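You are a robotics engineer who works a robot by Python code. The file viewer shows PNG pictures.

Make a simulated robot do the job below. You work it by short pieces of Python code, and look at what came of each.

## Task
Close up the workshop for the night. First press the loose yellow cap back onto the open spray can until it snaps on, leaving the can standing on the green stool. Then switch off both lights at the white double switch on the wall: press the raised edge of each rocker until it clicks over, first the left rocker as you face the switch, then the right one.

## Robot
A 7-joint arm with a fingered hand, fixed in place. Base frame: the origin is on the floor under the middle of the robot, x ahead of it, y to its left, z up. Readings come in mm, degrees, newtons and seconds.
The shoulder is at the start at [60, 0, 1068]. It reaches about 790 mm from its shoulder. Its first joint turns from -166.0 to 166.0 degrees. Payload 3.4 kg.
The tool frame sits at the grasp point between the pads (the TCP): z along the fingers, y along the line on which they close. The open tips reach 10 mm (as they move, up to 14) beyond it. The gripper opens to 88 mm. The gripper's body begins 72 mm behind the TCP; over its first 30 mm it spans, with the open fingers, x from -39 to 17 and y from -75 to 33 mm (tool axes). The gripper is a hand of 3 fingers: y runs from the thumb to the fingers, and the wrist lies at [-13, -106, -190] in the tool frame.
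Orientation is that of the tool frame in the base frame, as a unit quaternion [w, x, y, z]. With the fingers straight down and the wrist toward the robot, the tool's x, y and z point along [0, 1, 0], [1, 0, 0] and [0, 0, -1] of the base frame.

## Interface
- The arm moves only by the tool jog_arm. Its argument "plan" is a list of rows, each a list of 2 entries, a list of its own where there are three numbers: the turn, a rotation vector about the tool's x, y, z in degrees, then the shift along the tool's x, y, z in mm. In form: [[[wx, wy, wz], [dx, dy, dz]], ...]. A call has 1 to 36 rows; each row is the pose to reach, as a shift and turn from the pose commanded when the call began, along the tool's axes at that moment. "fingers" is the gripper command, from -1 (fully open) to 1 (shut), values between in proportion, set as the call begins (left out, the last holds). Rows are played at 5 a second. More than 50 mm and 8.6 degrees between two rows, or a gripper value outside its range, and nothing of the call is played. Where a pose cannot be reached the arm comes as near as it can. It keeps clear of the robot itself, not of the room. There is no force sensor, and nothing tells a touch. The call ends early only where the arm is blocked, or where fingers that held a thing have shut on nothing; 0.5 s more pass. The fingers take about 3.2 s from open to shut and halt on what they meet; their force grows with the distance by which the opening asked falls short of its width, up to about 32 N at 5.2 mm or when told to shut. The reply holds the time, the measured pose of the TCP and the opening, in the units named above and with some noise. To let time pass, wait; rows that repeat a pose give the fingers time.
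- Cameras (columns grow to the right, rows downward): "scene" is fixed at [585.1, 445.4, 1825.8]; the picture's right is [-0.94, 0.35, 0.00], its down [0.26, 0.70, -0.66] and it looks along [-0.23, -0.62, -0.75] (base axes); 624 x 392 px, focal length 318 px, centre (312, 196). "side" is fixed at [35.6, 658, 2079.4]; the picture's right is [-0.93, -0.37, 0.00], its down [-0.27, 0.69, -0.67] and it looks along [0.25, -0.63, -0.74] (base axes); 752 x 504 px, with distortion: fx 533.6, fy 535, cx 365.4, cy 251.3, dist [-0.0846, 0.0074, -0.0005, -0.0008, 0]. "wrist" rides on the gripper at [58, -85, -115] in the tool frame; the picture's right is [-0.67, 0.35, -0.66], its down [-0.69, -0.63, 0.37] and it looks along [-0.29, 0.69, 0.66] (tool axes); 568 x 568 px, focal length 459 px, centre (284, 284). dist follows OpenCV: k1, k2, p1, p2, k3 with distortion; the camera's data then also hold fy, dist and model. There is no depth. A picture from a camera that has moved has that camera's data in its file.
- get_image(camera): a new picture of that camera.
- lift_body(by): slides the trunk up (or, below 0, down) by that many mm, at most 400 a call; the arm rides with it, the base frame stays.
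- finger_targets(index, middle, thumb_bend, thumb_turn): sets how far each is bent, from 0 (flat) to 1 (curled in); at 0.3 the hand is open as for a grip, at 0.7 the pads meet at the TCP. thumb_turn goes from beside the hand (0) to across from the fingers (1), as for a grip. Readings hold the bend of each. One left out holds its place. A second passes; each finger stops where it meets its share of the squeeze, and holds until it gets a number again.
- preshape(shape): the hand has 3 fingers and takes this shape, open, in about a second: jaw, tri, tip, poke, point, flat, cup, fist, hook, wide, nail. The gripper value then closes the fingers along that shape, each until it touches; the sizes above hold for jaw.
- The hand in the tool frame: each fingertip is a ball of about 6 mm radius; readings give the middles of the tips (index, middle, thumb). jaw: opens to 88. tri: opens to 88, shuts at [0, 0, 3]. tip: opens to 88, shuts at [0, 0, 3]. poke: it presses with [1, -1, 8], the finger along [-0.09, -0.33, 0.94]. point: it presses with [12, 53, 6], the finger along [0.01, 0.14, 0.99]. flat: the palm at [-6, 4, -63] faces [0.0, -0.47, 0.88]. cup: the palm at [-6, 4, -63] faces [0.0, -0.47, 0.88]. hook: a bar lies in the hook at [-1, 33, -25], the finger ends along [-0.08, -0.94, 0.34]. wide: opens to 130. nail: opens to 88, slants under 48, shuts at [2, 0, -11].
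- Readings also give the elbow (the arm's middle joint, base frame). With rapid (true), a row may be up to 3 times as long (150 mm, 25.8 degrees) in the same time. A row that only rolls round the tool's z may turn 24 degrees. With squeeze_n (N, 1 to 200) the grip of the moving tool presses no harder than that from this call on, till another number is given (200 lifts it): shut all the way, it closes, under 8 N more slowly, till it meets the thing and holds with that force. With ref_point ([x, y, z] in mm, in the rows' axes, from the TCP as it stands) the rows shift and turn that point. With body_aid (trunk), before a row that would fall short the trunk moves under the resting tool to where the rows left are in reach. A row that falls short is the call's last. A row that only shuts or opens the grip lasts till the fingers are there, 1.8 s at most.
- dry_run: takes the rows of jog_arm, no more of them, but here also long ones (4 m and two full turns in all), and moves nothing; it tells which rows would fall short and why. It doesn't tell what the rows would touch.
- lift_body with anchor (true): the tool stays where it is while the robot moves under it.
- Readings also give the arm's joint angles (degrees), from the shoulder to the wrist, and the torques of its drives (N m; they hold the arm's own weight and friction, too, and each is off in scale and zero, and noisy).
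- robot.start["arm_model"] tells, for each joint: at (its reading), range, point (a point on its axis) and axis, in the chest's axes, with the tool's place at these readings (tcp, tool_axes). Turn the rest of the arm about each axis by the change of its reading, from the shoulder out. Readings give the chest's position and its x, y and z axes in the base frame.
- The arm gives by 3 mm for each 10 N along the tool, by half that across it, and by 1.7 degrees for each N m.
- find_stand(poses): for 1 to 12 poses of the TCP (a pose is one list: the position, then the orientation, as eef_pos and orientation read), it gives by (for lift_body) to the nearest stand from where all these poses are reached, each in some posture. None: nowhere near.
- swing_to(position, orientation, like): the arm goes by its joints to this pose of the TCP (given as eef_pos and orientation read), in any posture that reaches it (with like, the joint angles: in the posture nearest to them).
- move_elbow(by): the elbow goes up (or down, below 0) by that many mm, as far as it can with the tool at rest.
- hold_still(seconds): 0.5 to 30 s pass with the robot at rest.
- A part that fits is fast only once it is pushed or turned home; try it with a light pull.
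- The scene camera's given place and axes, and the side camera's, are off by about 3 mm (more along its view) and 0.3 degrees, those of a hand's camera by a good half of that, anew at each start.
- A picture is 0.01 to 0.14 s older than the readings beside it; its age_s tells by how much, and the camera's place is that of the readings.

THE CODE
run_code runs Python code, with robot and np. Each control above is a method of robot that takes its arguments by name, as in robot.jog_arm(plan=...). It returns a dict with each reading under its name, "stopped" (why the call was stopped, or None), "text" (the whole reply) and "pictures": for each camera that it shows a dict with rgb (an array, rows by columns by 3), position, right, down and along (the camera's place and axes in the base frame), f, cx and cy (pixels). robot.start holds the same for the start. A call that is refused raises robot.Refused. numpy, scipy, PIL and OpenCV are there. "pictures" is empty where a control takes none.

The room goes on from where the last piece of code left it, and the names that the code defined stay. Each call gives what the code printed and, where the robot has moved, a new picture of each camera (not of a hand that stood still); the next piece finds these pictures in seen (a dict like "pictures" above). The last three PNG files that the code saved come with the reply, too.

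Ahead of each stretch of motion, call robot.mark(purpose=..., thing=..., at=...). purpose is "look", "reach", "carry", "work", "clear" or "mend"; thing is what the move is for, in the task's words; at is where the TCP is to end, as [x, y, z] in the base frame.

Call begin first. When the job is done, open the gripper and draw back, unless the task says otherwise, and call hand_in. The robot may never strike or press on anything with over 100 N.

Request:
begin()

```text
The code runs in /workdir/runs/start0.
time_s: 0.0
eef_pos: [177.2, -260.4, 1359.4]
orientation: [0.0, 0.706, 0.708, 0.001]
finger_gap: 87.7
shape: jaw
bend: [0.3, 0.3, 0.3, 0.97]
fingertips: [[4.9, 49.1, 1.8], [-9.1, 49.8, 2.9], [-0.3, -49.4, 1.5]]
joint angles: [-40.6, -27.7, -70.8, 44.6, -6.0, 112.7, -39.4]
joint torques: [-0.15, 4.77, 2.06, -2.06, 0.28, -0.32, 0.0]
elbow: [-4.9, -95.2, 1305.5]
trunk travel left (down, up): [-541.0, 49.0]
chest position: [-1.3, 1.1, 1066.7]
chest axes: [[1.0, 0.0004, 0.001], [-0.0004, 1.0, 0.0], [-0.001, 0.0, 1.0]]
at 0 s; pictures: scene, wrist, side
```

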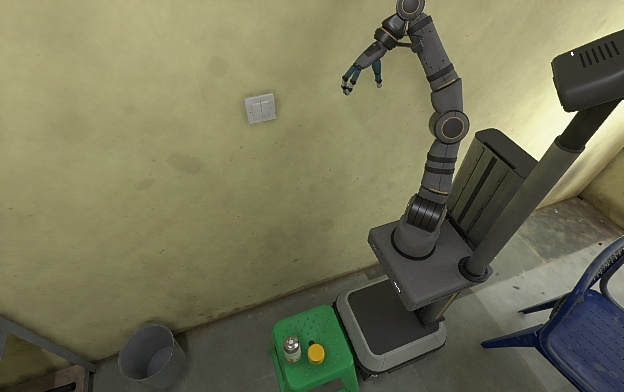

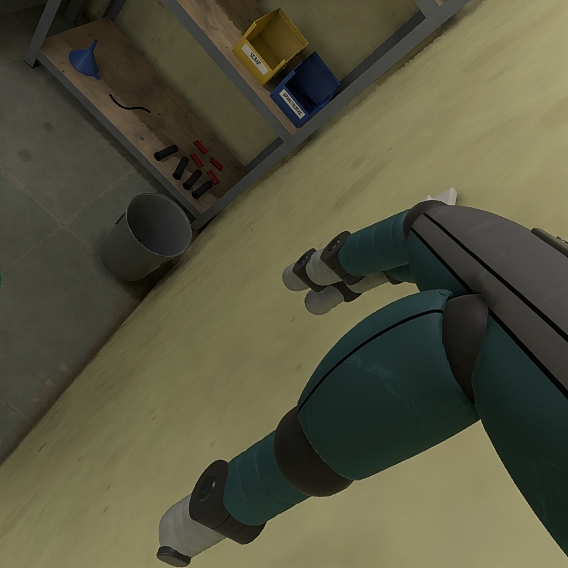

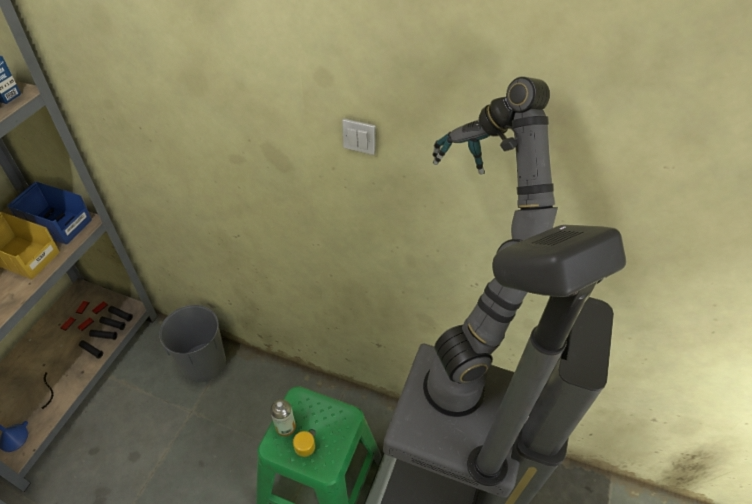

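```python
import numpy as np, cv2
from PIL import Image
S=robot.start
print({k:(v if k not in('pictures','text') else None) for k,v in S.items()})
for k,p in S['pictures'].items():
    print(k,{a:b for a,b in p.items() if a!='rgb'})
def crop(p,box,s,name):
    im=Image.fromarray(np.asarray(p['rgb']).astype(np.uint8)).crop(box)
    im=im.resize((im.width*s,im.height*s),Image.BICUBIC); im.save(name)
P=S['pictures']
crop(P['scene'],(260,300,360,392),9,'a.png')
crop(P['side'],(250,380,370,490),8,'b.png')
crop(P['side'],(330,105,390,165),14,'c.png')
```

```text
{'stopped': None, 'text': None, 'time_s': 0.0, 'eef_pos': [177.2, -260.4, 1359.4], 'orientation': [0.0, 0.706, 0.708, 0.001], 'finger_gap': 87.7, 'shape': 'jaw', 'bend': [0.3, 0.3, 0.3, 0.97], 'fingertips': [[4.9, 49.1, 1.8], [-9.1, 49.8, 2.9], [-0.3, -49.4, 1.5]], 'joint angles': [-40.6, -27.7, -70.8, 44.6, -6.0, 112.7, -39.4], 'joint torques': [-0.15, 4.77, 2.06, -2.06, 0.28, -0.32, 0.0], 'elbow': [-4.9, -95.2, 1305.5], 'trunk travel left (down, up)': [-541.0, 49.0], 'chest position': [-1.3, 1.1, 1066.7], 'chest axes': [[1.0, 0.0004, 0.001], [-0.0004, 1.0, 0.0], [-0.001, 0.0, 1.0]], 'pictures': None, 'arm_model': {'at': [-40.58, -27.67, -70.84, 44.61, -5.98, 112.73, -39.45], 'range': [[-164.0, 164.0], [-84.0, 118.0], [-147.0, 147.0], [2.0, 147.0], [-164.0, 164.0], [-115.0, 115.0], [-172.0, 172.0]], 'point': [[60.9, 0.0, -153.2], [61.1, 0.0, 0.3], [33.6, -23.6, 69.5], [-1.9, -96.8, 236.2], [2.7, -149.5, 327.1], [73.7, -273.3, 482.8], [115.8, -273.3, 426.8]], 'axis': [[-0.001, 0.0, -1.0], [-0.6505, 0.7595, 0.0007], [-0.3518, -0.3021, 0.886], [0.4223, 0.7935, 0.4383], [0.3363, -0.5861, 0.7371], [0.5077, 0.7721, 0.3823], [0.6016, -0.0001, -0.7988]], 'slides': [False, False, False, False, False, False, False], 'tcp': [179.6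, -260.6, 292.9], 'tool_axes': [[0.0002, 1.0, 0.0001], [1.0, -0.0002, -0.0003], [-0.0003, 0.0001, -1.0]]}}
scene {'position': array([ 585.1,  445.4, 1825.8]), 'right': array([-0.9382,  0.3461,  0.    ]), 'down': array([ 0.2597,  0.7041, -0.6609]), 'along': array([-0.2287, -0.6201, -0.7504]), 'f': 318.0, 'cx': 312.0, 'cy': 196.0, 'age_s': 0.084}
wrist {'position': array([  90.9, -201.7, 1475.8]), 'right': array([ 0.3468, -0.6699,  0.6565]), 'down': array([-0.6287, -0.6854, -0.3675]), 'along': array([ 0.6961, -0.2854, -0.6587]), 'f': 458.8, 'cx': 284.0, 'cy': 284.0, 'age_s': 0.082}
side {'position': array([  35.6,  658. , 2079.4]), 'right': array([-0.9307, -0.3657,  0.    ]), 'down': array([-0.2707,  0.6889, -0.6724]), 'along': array([ 0.2459, -0.6258, -0.7402]), 'f': 533.6, 'cx': 365.4, 'cy': 251.3, 'fy': 535.0, 'dist': array([-0.0846,  0.0074, -0.0005, -0.0008,  0.    ]), 'model': 'radial', 'age_s': 0.096}
at 0 s; pictures: a.png, b.png, c.png
```

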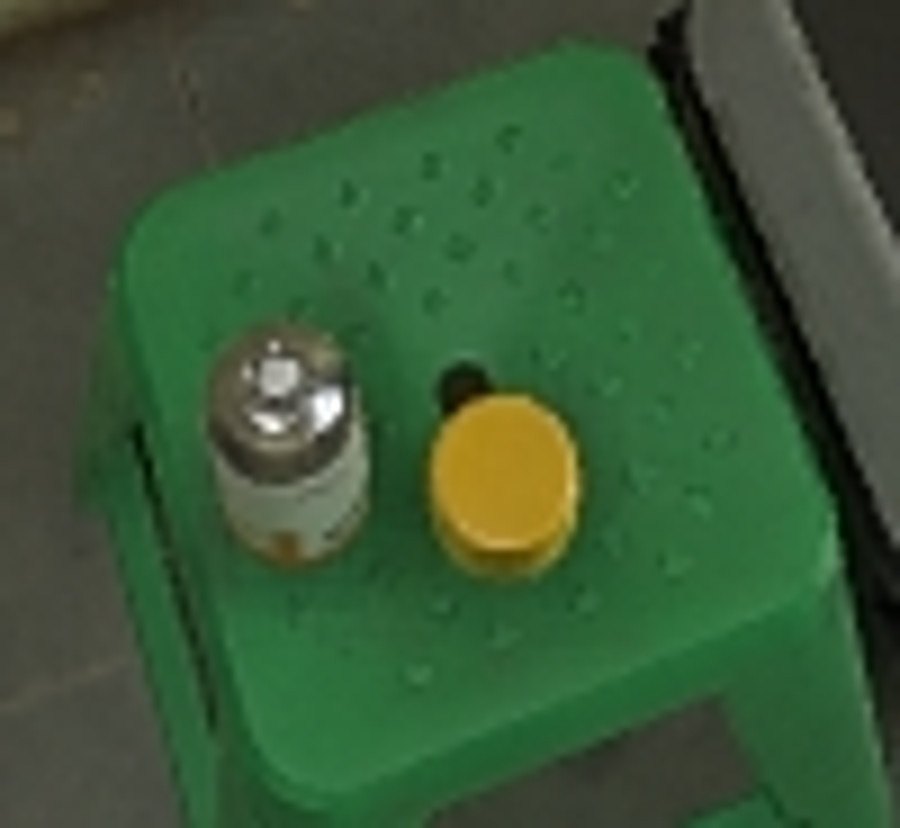

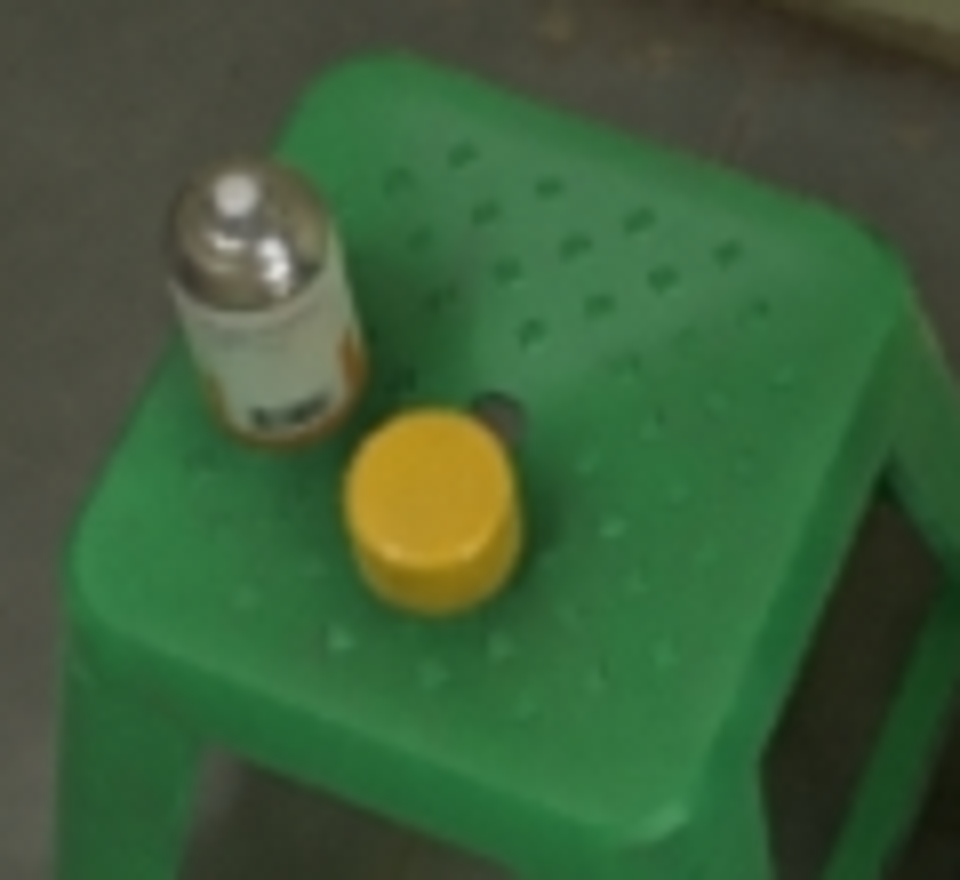

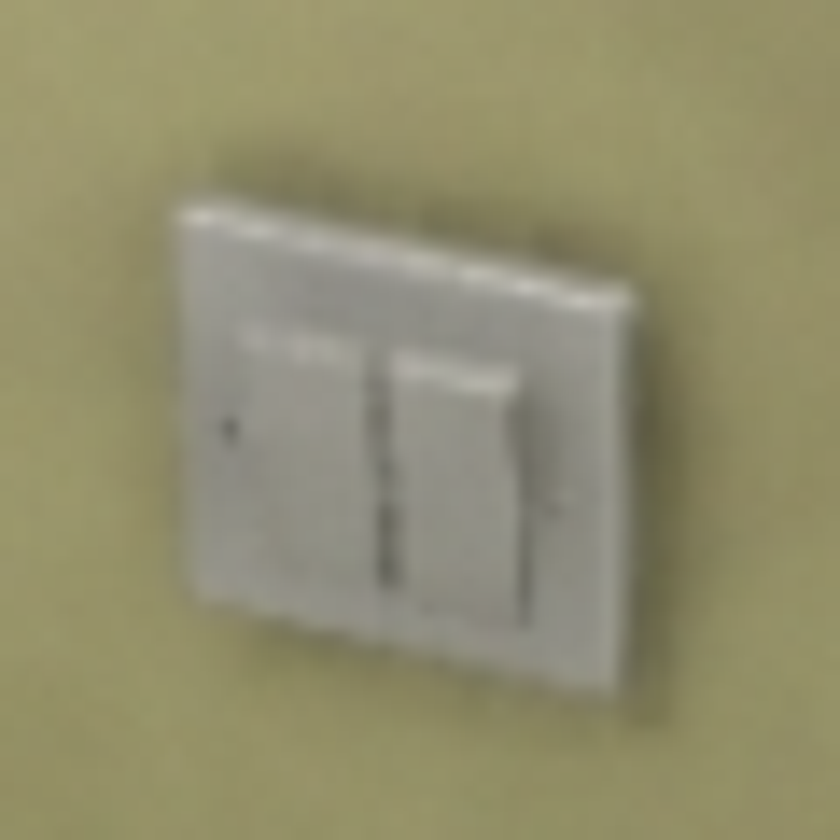

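```python
def grab(cam,n=8):
    ims=[];
    for i in range(n):
        r=robot.get_image(camera=cam); p=r['pictures'][cam]; ims.append(np.asarray(p['rgb']).astype(float))
    p=dict(p); p['rgb']=np.mean(ims,0); return p
A0={c:grab(c,10) for c in ('scene','side')}
def crop(p,box,s,name,gain=1,gamma=1):
    a=np.asarray(p['rgb']).astype(np.float32)[box[1]:box[3],box[0]:box[2]]
    a=cv2.resize(a,None,fx=s,fy=s,interpolation=cv2.INTER_CUBIC)
    a=np.clip(255*(np.clip(a*gain,0,255)/255)**gamma,0,255).astype(np.uint8)
    if name: Image.fromarray(a).save(name)
    return a
def K(p):
    return np.array([[p['f'],0,p['cx']],[0,p.get('fy',p['f']),p['cy']],[0,0,1.]]), np.array(p.get('dist',np.zeros(5)),float)
def Rc(p): return np.array([p['right'],p['down'],p['along']],float)
def ray(p,uv):
    k,d=K(p); x=cv2.undistortPoints(np.array([[uv]],float),k,d)[0,0]
    v=Rc(p).T@np.array([x[0],x[1],1]); return np.array(p['position'],float),v/np.linalg.norm(v)
def proj(p,X):
    X=np.atleast_2d(np.array(X,float)); k,d=K(p)
    Xc=(X-np.array(p['position']))@Rc(p).T
    return cv2.projectPoints(Xc,np.zeros(3),np.zeros(3),k,d)[0][:,0]
def tri(obs):
    Am=np.zeros((3,3));b=np.zeros(3);rs=[ray(p,uv) for p,uv in obs]
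    for o,v in rs:
        M=np.eye(3)-np.outer(v,v);Am+=M;b+=M@o
    X=np.linalg.solve(Am,b)
    return X,[round(float(np.linalg.norm(np.cross(X-o,v))),1) for o,v in rs]
def onplane(p,uv,ax,val):
    o,v=ray(p,uv); return o+v*(val-o[ax])/v[ax]
sc,sd=A0['scene'],A0['side']
crop(sc,(260,300,360,392),9,'a.png')
crop(sd,(250,380,370,490),8,'b.png')
crop(sc,(235,83,285,133),16,'c.png')
for off in (0,.5):
  a=lambda x,y:(260+x/9-off,300+y/9-off); b=lambda x,y:(250+x/8-off,380+y/8-off)
  print('captop',tri([(sc,a(504,470)),(sd,b(429,486))]))
  print('nozzle',tri([(sc,a(278,376)),(sd,b(234,192))]))
  print('hole',tri([(sc,a(465,388)),(sd,b(497,420))]))
print(robot.get_image(camera='side')['text'])
```

```text
captop (array([447.56342702, 117.74408589, 509.71982465]), [2.7, 2.7])
nozzle (array([531.82578156,  83.77179363, 627.91224418]), [2.6, 2.6])
hole (array([446.83657629,  67.36872008, 462.46577873]), [2.4, 2.4])
captop (array([449.1048439 , 116.62358645, 511.3675458 ]), [3.5, 3.5])
nozzle (array([533.22514227,  82.85147186, 629.75443807]), [3.3, 3.3])
hole (array([448.45227489,  66.20373792, 464.19442827]), [3.2, 3.2])
taken
at 0 s; pictures: a.png, b.png, c.png
```

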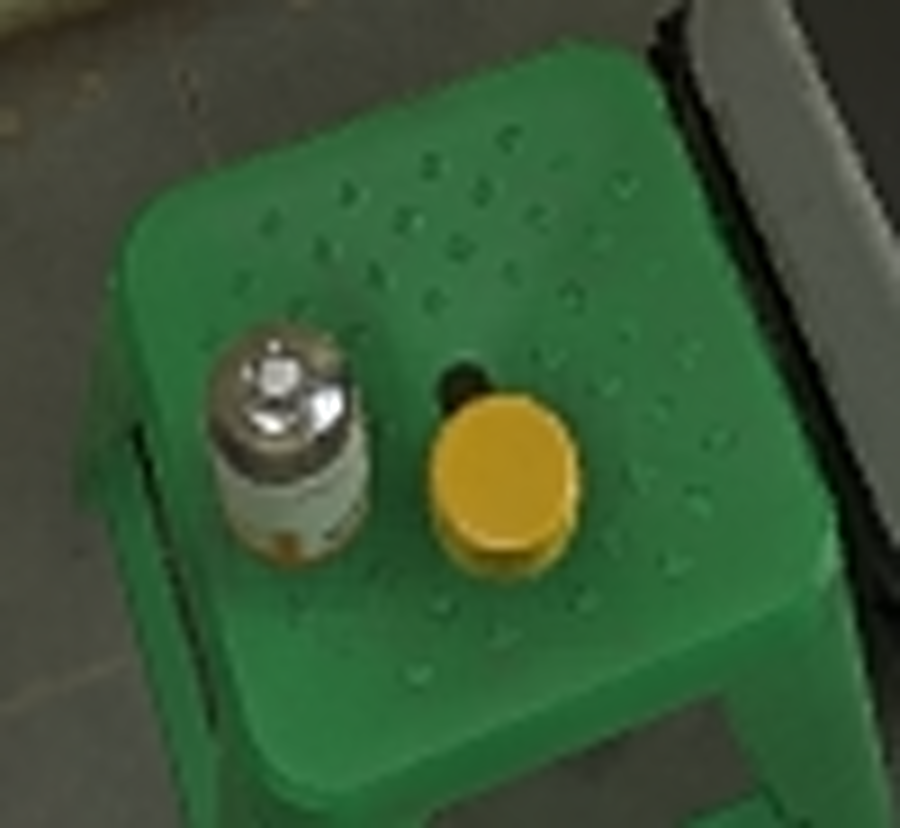

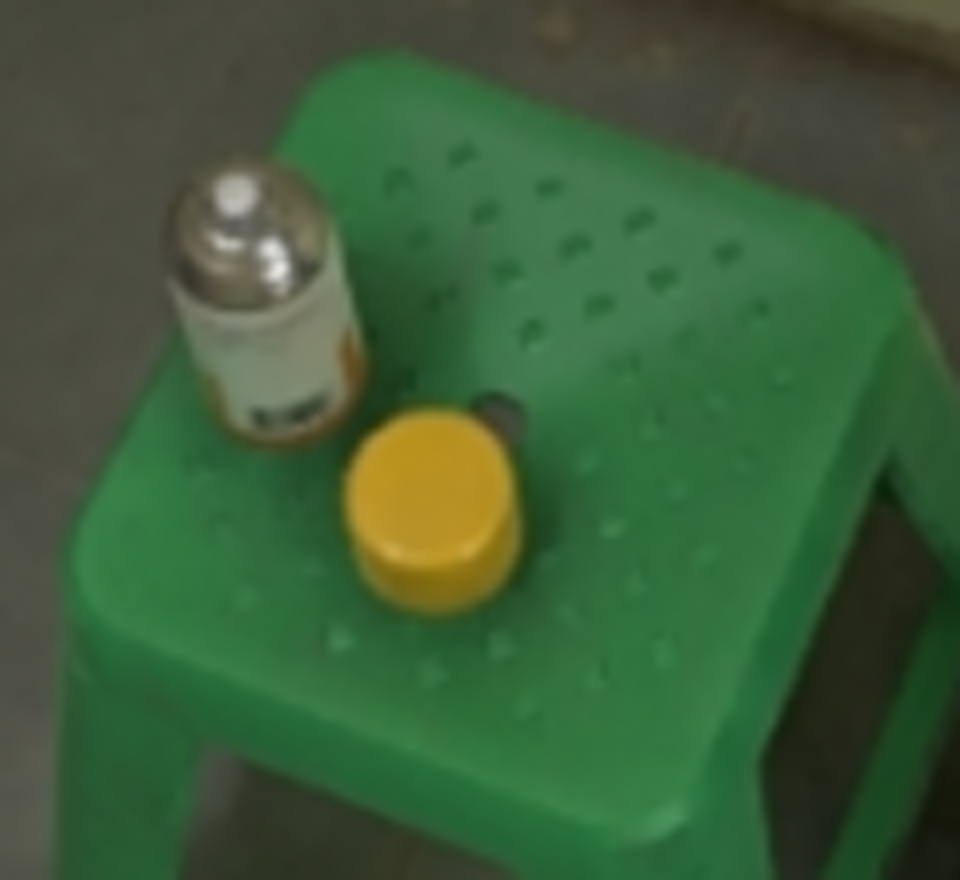

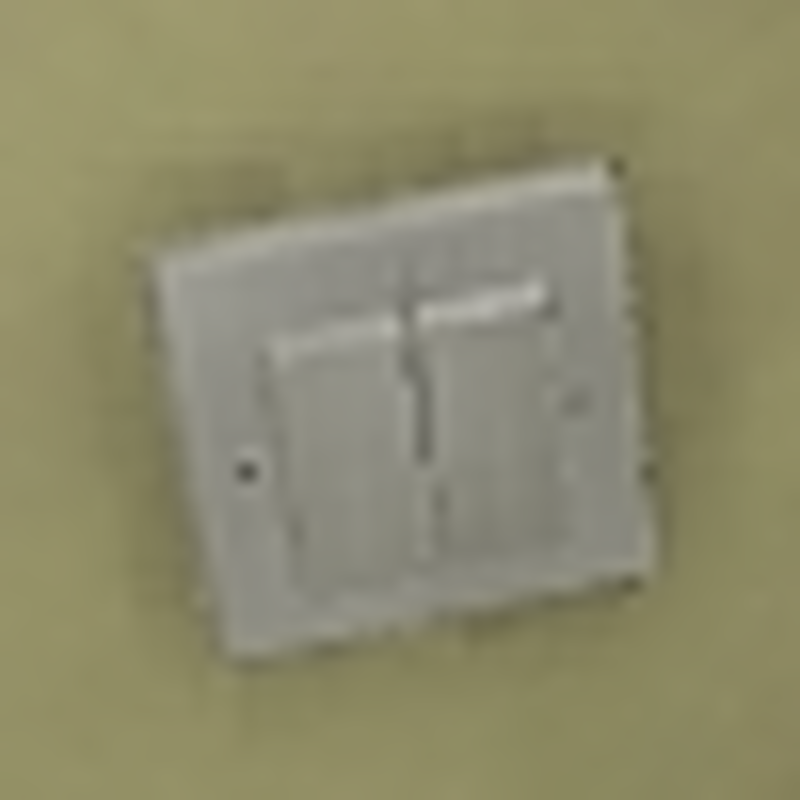

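```python
a=lambda x,y:(235+x/16,83+y/16); b=lambda x,y:(330+x/14,105+y/14)
for n,u,v in [('TL',(157,270),(178,222)),('TR',(612,185),(628,310)),('BL',(228,660),(192,597)),('BR',(655,572),(620,695)),('screwL',(246,470),(229,430)),('screwR',(574,403),(549,503)),('rockTL',(272,355),(243,342)),('rockTR',(546,300),(512,392))]:
    print(n,tri([(sc,a(*u)),(sd,b(*v))]))
a=lambda x,y:(260+x/9,300+y/9); b=lambda x,y:(250+x/8,380+y/8)
print('capdia',np.linalg.norm(onplane(sc,a(430,475),2,510)-onplane(sc,a(580,475),2,510)),np.linalg.norm(onplane(sd,b(344,495),2,510)-onplane(sd,b(516,485),2,510)))
print('candia',np.linalg.norm(onplane(sc,a(208,410),2,595)-onplane(sc,a(362,410),2,595)),np.linalg.norm(onplane(sd,b(166,245),2,595)-onplane(sd,b(335,235),2,595)))
for u in [(110,215),(620,20),(860,570),(280,830)]: print(onplane(sc,a(*u),2,460))
# fingertips check
from scipy.spatial.transform import Rotation as Rot
def Rq(q): return Rot.from_quat([q[1],q[2],q[3],q[0]]).as_matrix()
def qR(R):
    q=Rot.from_matrix(R).as_quat(); return [float(q[3]),float(q[0]),float(q[1]),float(q[2])]
R0=Rq(S['orientation']); tips=np.array(S['eef_pos'])+np.array(S['fingertips'])@R0.T
def overlay(p,box,s,name,pts=None,curves=None,gain=1,gamma=1):
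    im=crop(p,box,s,None,gain,gamma).copy()
    f=lambda X:((proj(p,X)-np.array(box[:2]))*s)
    if pts is not None:
        for u in f(pts): cv2.drawMarker(im,(int(u[0]),int(u[1])),(255,0,0),cv2.MARKER_CROSS,12,1)
    if curves is not None:
        for i,c in enumerate(curves):
            cv2.polylines(im,[(f(c)*16).astype(np.int32)],True,[(255,0,0),(0,255,255),(255,0,255),(0,0,255)][i%4],1,cv2.LINE_AA,4)
    Image.fromarray(im).save(name)
overlay(sc,(330,50,400,110),12,'a.png',tips); overlay(sd,(420,120,500,190),11,'b.png',tips)
overlay(P['wrist'],(0,0,568,568),2,'c.png',tips)
```

```text
TL (array([ 489.12529274, -346.14846881, 1341.27344137]), [3.0, 3.0])
TR (array([ 407.52448195, -350.69664097, 1339.33551139]), [1.8, 1.8])
BL (array([ 489.03329886, -346.48732869, 1260.64777895]), [2.6, 2.6])
BR (array([ 407.19731347, -348.93151071, 1259.08924027]), [2.0, 2.0])
screwL (array([ 480.11598011, -345.00806818, 1300.31544042]), [2.6, 2.6])
screwR (array([ 419.62935836, -345.31162704, 1300.35050532]), [2.4, 2.4])
rockTL (array([ 473.27866088, -336.70232172, 1326.65722127]), [3.1, 3.1])
rockTR (array([ 424.0165765 , -338.58176808, 1326.64106338]), [2.2, 2.2])
capdia 64.07767687584793 65.14469685462853
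candia 62.40702315928348 62.9650324160438
[575.82552924 -65.64000546 460.        ]
[315.38977046 -70.06728504 460.        ]
[310.80425535 193.9295263  460.        ]
[577.05401148 199.68395889 460.        ]
at 0 s; pictures: a.png, b.png, c.png
```

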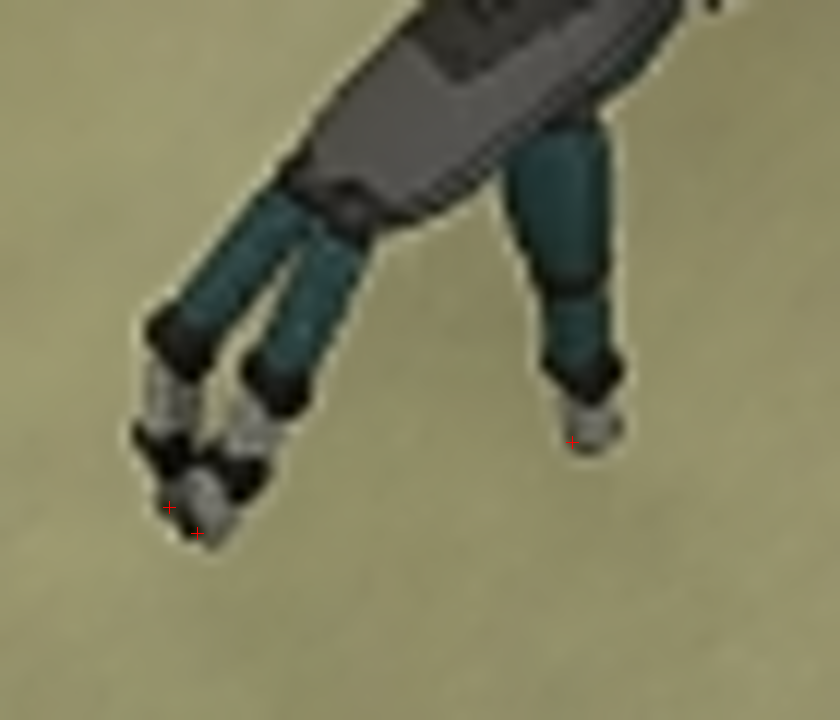

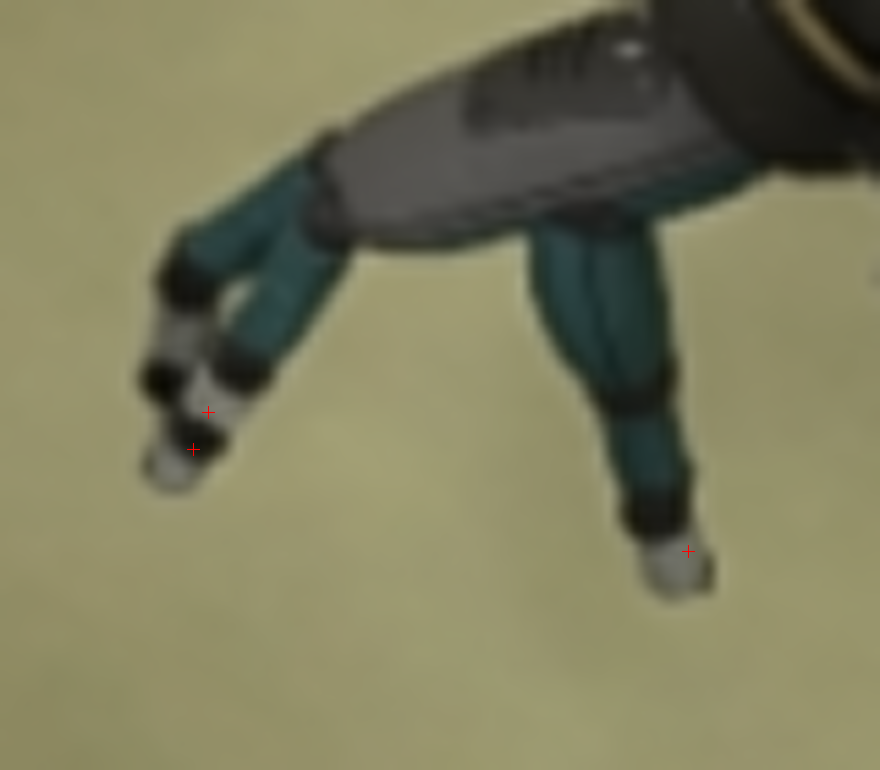

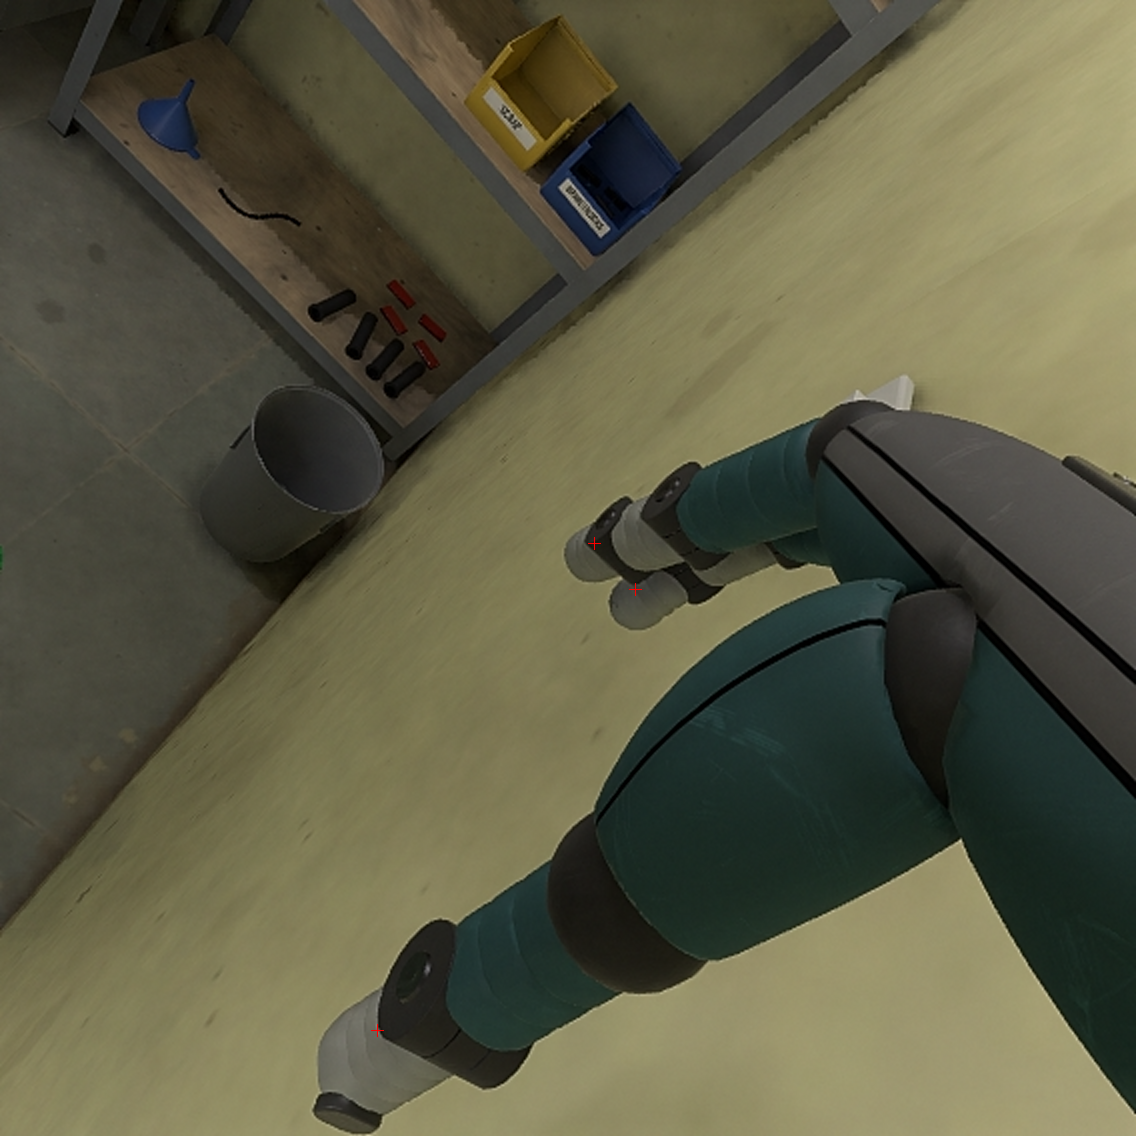

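```python
ps=[robot.get_image(camera='wrist') for i in range(6)]
print(ps[0].keys())
for r in ps: p=r['pictures']['wrist']; print(p['position'],p['along'],p['age_s'])
def Rdown(yaw):
    y=np.array([np.cos(np.radians(yaw)),np.sin(np.radians(yaw)),0]);z=np.array([0,0,-1.]);return np.array([np.cross(y,z),y,z]).T
Rg=Rdown(-90)
poses=[[448,118,485]+qR(Rg),[448,118,680]+qR(Rg),[532,84,680]+qR(Rg),[532,84,590]+qR(Rg)]
print(robot.find_stand(poses=poses)['text'])
AM=S['arm_model']
def fk(q,chest):
    R=np.eye(3);t=np.zeros(3);pts=[];axs=[]
    for i in range(7):
        p=np.array(AM['point'][i]);a=np.array(AM['axis'][i]);a=a/np.linalg.norm(a)
        pts.append(R@p+t+chest);axs.append(R@a)
        Ri=Rot.from_rotvec(a*np.radians(q[i]-AM['at'][i])).as_matrix()
        t=t+R@(p-Ri@p);R=R@Ri
    return R@np.array(AM['tcp'])+t+chest,R@np.array(AM['tool_axes']).T,np.array(pts),np.array(axs)
from scipy.optimize import least_squares
def ik(p,R,chest,q0):
    lo,hi=np.array(AM['range']).T
    def f(q):
        a,b,_,_=fk(q,chest); return np.r_[a-p,300*Rot.from_matrix(b@R.T).as_rotvec(),0.02*(q-q0)]
    s=least_squares(f,np.clip(q0,lo+.1,hi-.1),bounds=(lo,hi)); return s.x,np.linalg.norm(s.fun[:6])
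for dz in (-200,-280,-350,-400):
    ch=np.array([0,0,1067+dz]);q=np.array(AM['at'])
    p0=np.array([178,-260,1359+dz])
    for t in np.linspace(0,1,15):
        q,e=ik(p0+(np.array([448,118,650])-p0)*t,Rdown(-90*t),ch,q)
    print(dz,q.round(),round(e,1))
    for pp in poses:
        q,e=ik(np.array(pp[:3]),Rg,ch,q);print('   ',pp[:3],q.round(),round(e,1),fk(q,ch)[2][3].round())
```

```text
dict_keys(['stopped', 'text', 'taken', 'pictures'])
[  90.9 -201.7 1475.8] [ 0.6961 -0.2854 -0.6587] 0.082
[  90.9 -201.7 1475.8] [ 0.6961 -0.2854 -0.6587] 0.082
[  90.9 -201.7 1475.8] [ 0.6961 -0.2854 -0.6587] 0.082
[  90.9 -201.7 1475.8] [ 0.6961 -0.2854 -0.6587] 0.082
[  90.9 -201.7 1475.8] [ 0.6961 -0.2854 -0.6587] 0.082
[  90.9 -201.7 1475.8] [ 0.6961 -0.2854 -0.6587] 0.082
by: -300.0
-200 [ -5.  47.  33.  95. -54.  80. 152.] 0.0
    [448, 118, 485] [-12.  73.  25.  82. -64.  69. 161.] 0.0 [310.  68. 915.]
    [448, 118, 680] [ -4.  42.  34.  96. -52.  82. 150.] 0.0 [ 256.   34. 1041.]
    [532, 84, 680] [ -3.  53.  30.  75. -56.  85. 137.] 0.0 [ 285.   30. 1001.]
    [532, 84, 590] [ -6.  64.  27.  72. -60.  78. 142.] 0.0 [306.  40. 952.]
-280 [ -3.  36.  36.  95. -49.  87. 145.] 0.0
    [448, 118, 485] [ -9.  59.  28.  91. -59.  73. 158.] 0.0 [294.  54. 896.]
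    [448, 118, 680] [ -3.  33.  36.  93. -46.  89. 142.] 0.0 [224.  29. 991.]
    [532, 84, 680] [ -3.  45.  31.  72. -53.  92. 130.] 0.0 [264.  28. 951.]
    [532, 84, 590] [ -4.  54.  29.  75. -56.  84. 137.] 0.0 [287.  33. 917.]
-350 [ -2.  29.  37.  90. -45.  94. 138.] 0.0
    [448, 118, 485] [ -7.  48.  31.  95. -54.  78. 153.] 0.0 [271.  43. 870.]
    [448, 118, 680] [ -3.  27.  37.  87. -43.  97. 135.] 0.0 [202.  27. 937.]
    [532, 84, 680] [ -4.  41.  32.  65. -51. 100. 123.] 0.0 [251.  31. 896.]
    [532, 84, 590] [ -4.  46.  30.  73. -53.  90. 132.] 0.0 [269.  30. 876.]
-400 [ -3.  26.  37.  85. -43. 100. 133.] 0.0
    [448, 118, 485] [ -6.  41.  32.  96. -50.  82. 149.] 0.0 [251.  38. 845.]
    [448, 118, 680] [ -4.  24.  37.  81. -43. 104. 129.] 0.0 [192.  29. 893.]
    [532, 84, 680] [ -6.  40.  31.  57. -52. 107. 117.] 0.0 [248.  37. 848.]
    [532, 84, 590] [ -4.  42.  31.  70. -51.  95. 127.] 0.0 [257.  30. 839.]
at 0 s; pictures: scene, wrist, side
```

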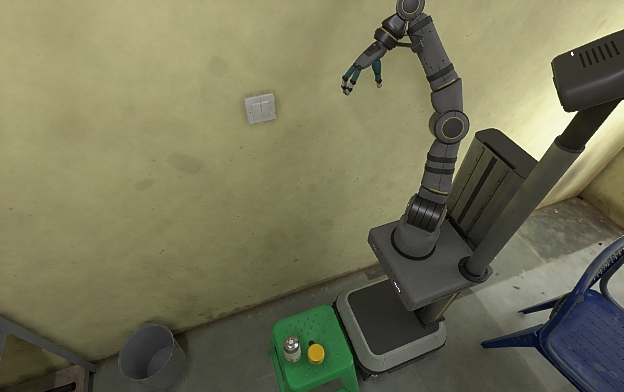

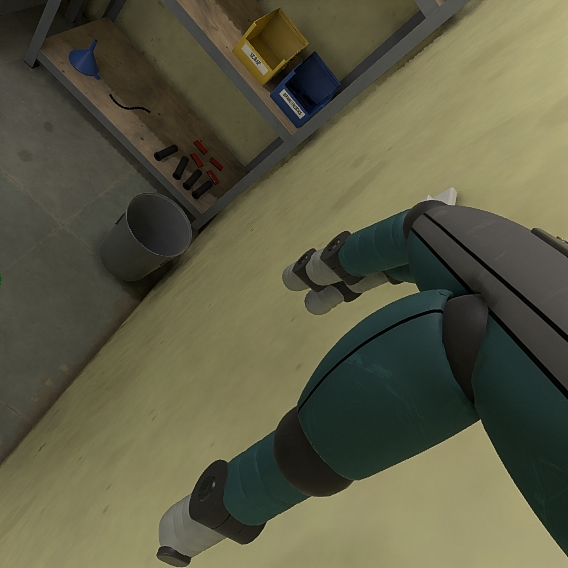

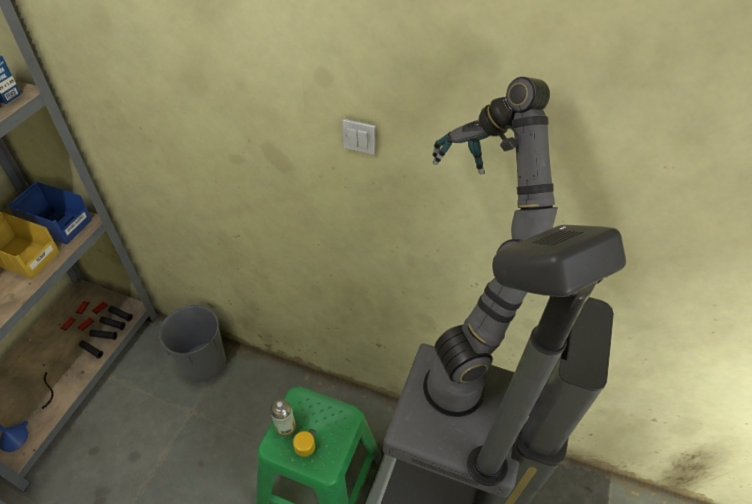

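```python
from scipy.spatial.transform import Slerp
cmd={'p':np.array([177.6,-260.2,1359.5]),'R':Rdown(0)}
def rows_for(poses):
    return [[[float(v) for v in np.degrees(Rot.from_matrix(cmd['R'].T@R).as_rotvec())],[float(v) for v in cmd['R'].T@(np.array(p)-cmd['p'])]] for p,R in poses]
def line(p0,R0,p1,R1,n,ease=True):
    sl=Slerp([0,1],Rot.from_matrix([R0,R1]));out=[]
    if ease:
        w=np.minimum(np.minimum(np.arange(1,n+1),np.arange(n,0,-1)),3).astype(float);ts=np.cumsum(w)/w.sum()
    else: ts=np.arange(1,n+1)/n
    return [(np.array(p0)+(np.array(p1,float)-p0)*t,sl(min(t,1)).as_matrix()) for t in ts]
LOG=[]
def show(r):
    LOG.append((r,cmd['p'].copy(),cmd['R'].copy()))
    print({k:r.get(k) for k in ('stopped','time_s','eef_pos','orientation','finger_gap','fingertips','bend','joint angles','joint torques','elbow','chest position')})
    print(' cmd',cmd['p'].round(1),'err',(np.array(r['eef_pos'])-cmd['p']).round(1),'rot err',np.degrees(Rot.from_matrix(Rq(r['orientation'])@cmd['R'].T).as_rotvec()).round(2))
def play(poses,**kw):
    r=robot.jog_arm(plan=rows_for(poses),**kw)
    cmd['p']=np.array(poses[-1][0],float);cmd['R']=poses[-1][1]
    if r['stopped']: print(r['text'])
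    show(r);return r
path=line(cmd['p'],cmd['R'],[448,118,980],Rg,17)
print(robot.dry_run(plan=rows_for(path+[([448,118,815],Rg),([448,118,1020],Rg),([532,84,1020],Rg),([532,84,920],Rg)]))['text'])
```

```text
every row is in reach
fingertips at the last pose, as now bent (base frame): [[538.0, 35.0, 919.0], [524.0, 34.0, 918.0], [533.0, 134.0, 920.0]]
at 0 s; pictures: scene, wrist, side
```

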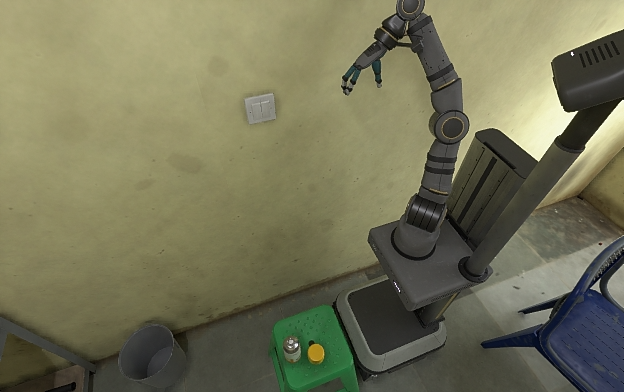

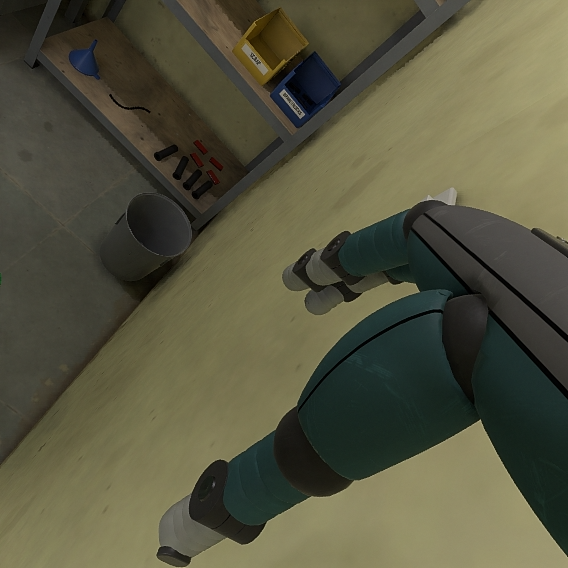

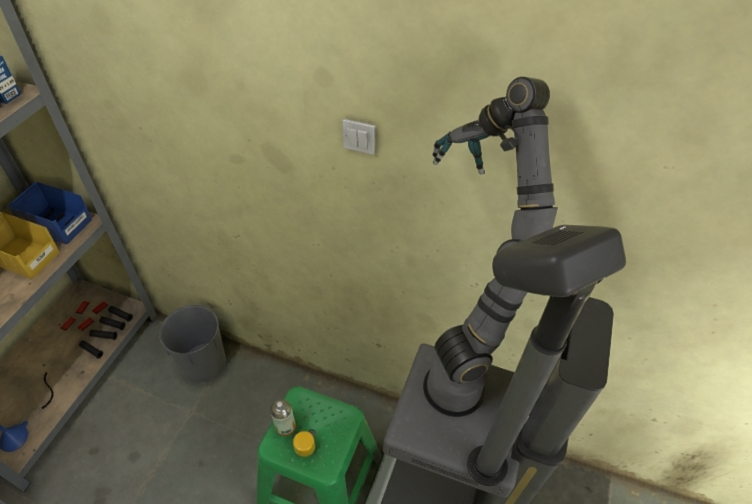

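```python
robot.mark(purpose="reach",thing="yellow cap",at=[448,118,650])
r=play(path)
W0=r['pictures'].get('wrist')
if not r['stopped']:
    r=robot.lift_body(by=-330); print(r['text']); cmd['p'][2]-=330; show(r)
```

```text
{'stopped': None, 'time_s': 4.6, 'eef_pos': [449.6, 117.6, 981.7], 'orientation': [0.0, 1.0, 0.0, 0.002], 'finger_gap': 88.0, 'fingertips': [[4.9, 49.1, 1.8], [-9.1, 49.8, 2.9], [-0.3, -49.4, 1.5]], 'bend': [0.3, 0.3, 0.3, 0.97], 'joint angles': [10.2, 38.7, 55.8, 91.4, -55.6, 98.4, 145.4], 'joint torques': [0.16, -10.3, 2.89, -3.85, -0.3, 0.37, -0.03], 'elbow': [239.0, -4.8, 1259.4], 'chest position': [1.1, 1.2, 1066.9]}
 cmd [448. 118. 980.] err [ 1.6 -0.4  1.7] rot err [-0.   -0.23  0.  ]
time_s: 9.0
eef_pos: [449.6, 117.0, 649.7]
orientation: [0.0, 1.0, 0.0, 0.002]
finger_gap: 88.0
shape: jaw
bend: [0.3, 0.3, 0.3, 0.97]
fingertips: [[4.9, 49.1, 1.8], [-9.1, 49.8, 2.9], [-0.3, -49.4, 1.5]]
joint angles: [10.8, 38.9, 56.7, 91.4, -56.0, 98.9, 145.5]
joint torques: [-0.12, -9.36, 3.06, -3.66, -0.35, 0.37, 0.05]
elbow: [237.9, -3.4, 927.9]
trunk travel left (down, up): [-211.0, 379.0]
chest position: [-0.4, 0.5, 737.4]
chest axes: [[1.0, 0.0, 0.0001], [0.0, 1.0, -0.0008], [-0.0001, 0.0008, 1.0]]
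{'stopped': None, 'time_s': 9.0, 'eef_pos': [449.6, 117.0, 649.7], 'orientation': [0.0, 1.0, 0.0, 0.002], 'finger_gap': 88.0, 'fingertips': [[4.9, 49.1, 1.8], [-9.1, 49.8, 2.9], [-0.3, -49.4, 1.5]], 'bend': [0.3, 0.3, 0.3, 0.97], 'joint angles': [10.8, 38.9, 56.7, 91.4, -56.0, 98.9, 145.5], 'joint torques': [-0.12, -9.36, 3.06, -3.66, -0.35, 0.37, 0.05], 'elbow': [237.9, -3.4, 927.9], 'chest position': [-0.4, 0.5, 737.4]}
 cmd [448. 118. 650.] err [ 1.6 -1.  -0.3] rot err [-0.   -0.23  0.  ]
at 9 s; pictures: scene, wrist, side
```

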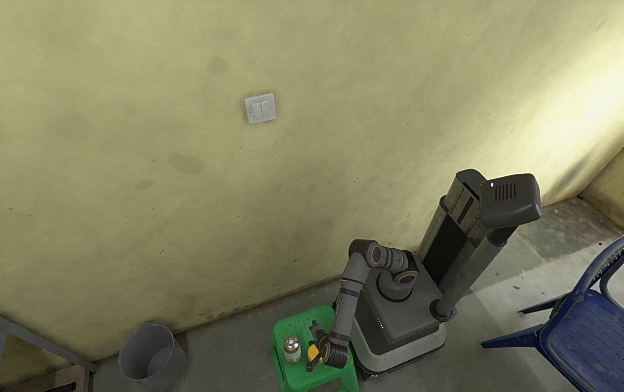

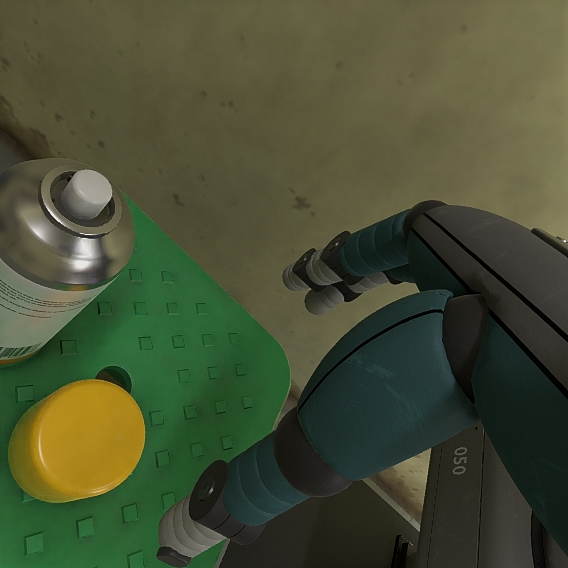

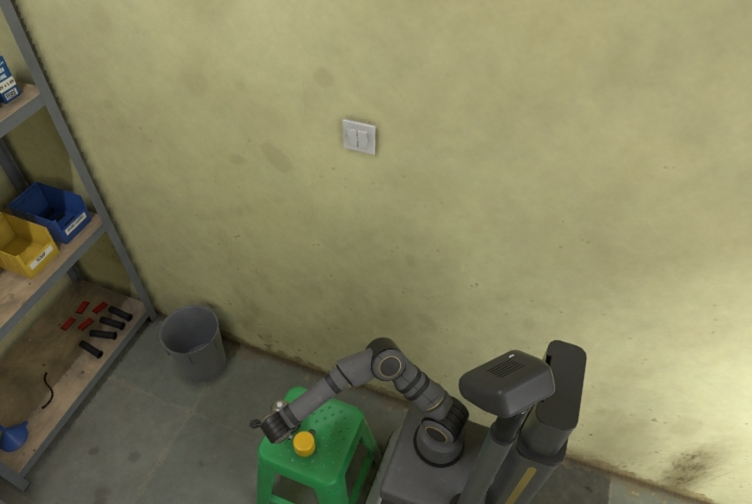

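```python
W1=grab('wrist',6); r1=r
print({a:b for a,b in W1.items() if a!='rgb'})
def circ(c,rad,n=72):
    t=np.linspace(0,2*np.pi,n,endpoint=False);return np.array(c,float)+np.c_[rad*np.cos(t),rad*np.sin(t),0*t]
overlay(W1,(0,350,170,520),6,'a.png',None,[circ([448,118,510],32.3),circ([448,118,460],32.3)],gain=1.3)
crop(W1,(0,140,170,310),6,'b.png',gain=1.3)
crop(W1,(270,230,370,330),9,'c.png',gain=1.8)
print('nozzle',tri([(sc,a(278,376)),(sd,b(234,192)),(W1,(93,188))]))
print('hole',tri([(sc,a(465,388)),(sd,b(497,420)),(W1,(113,384))]))
```

```text
{'position': array([506.4, 201.6, 766.1]), 'right': array([-0.6719, -0.3488,  0.6534]), 'down': array([-0.685 ,  0.6283, -0.3688]), 'along': array([-0.2819, -0.6953, -0.6611]), 'f': 458.8, 'cx': 284.0, 'cy': 284.0, 'age_s': 0.079}
nozzle (array([532.37182738,  81.38982927, 618.29211943]), [3.4, 3.3, 2.4])
hole (array([447.99017101,  65.65279383, 455.71139677]), [3.4, 1.9, 1.6])
at 9 s; pictures: a.png, b.png, c.png
```

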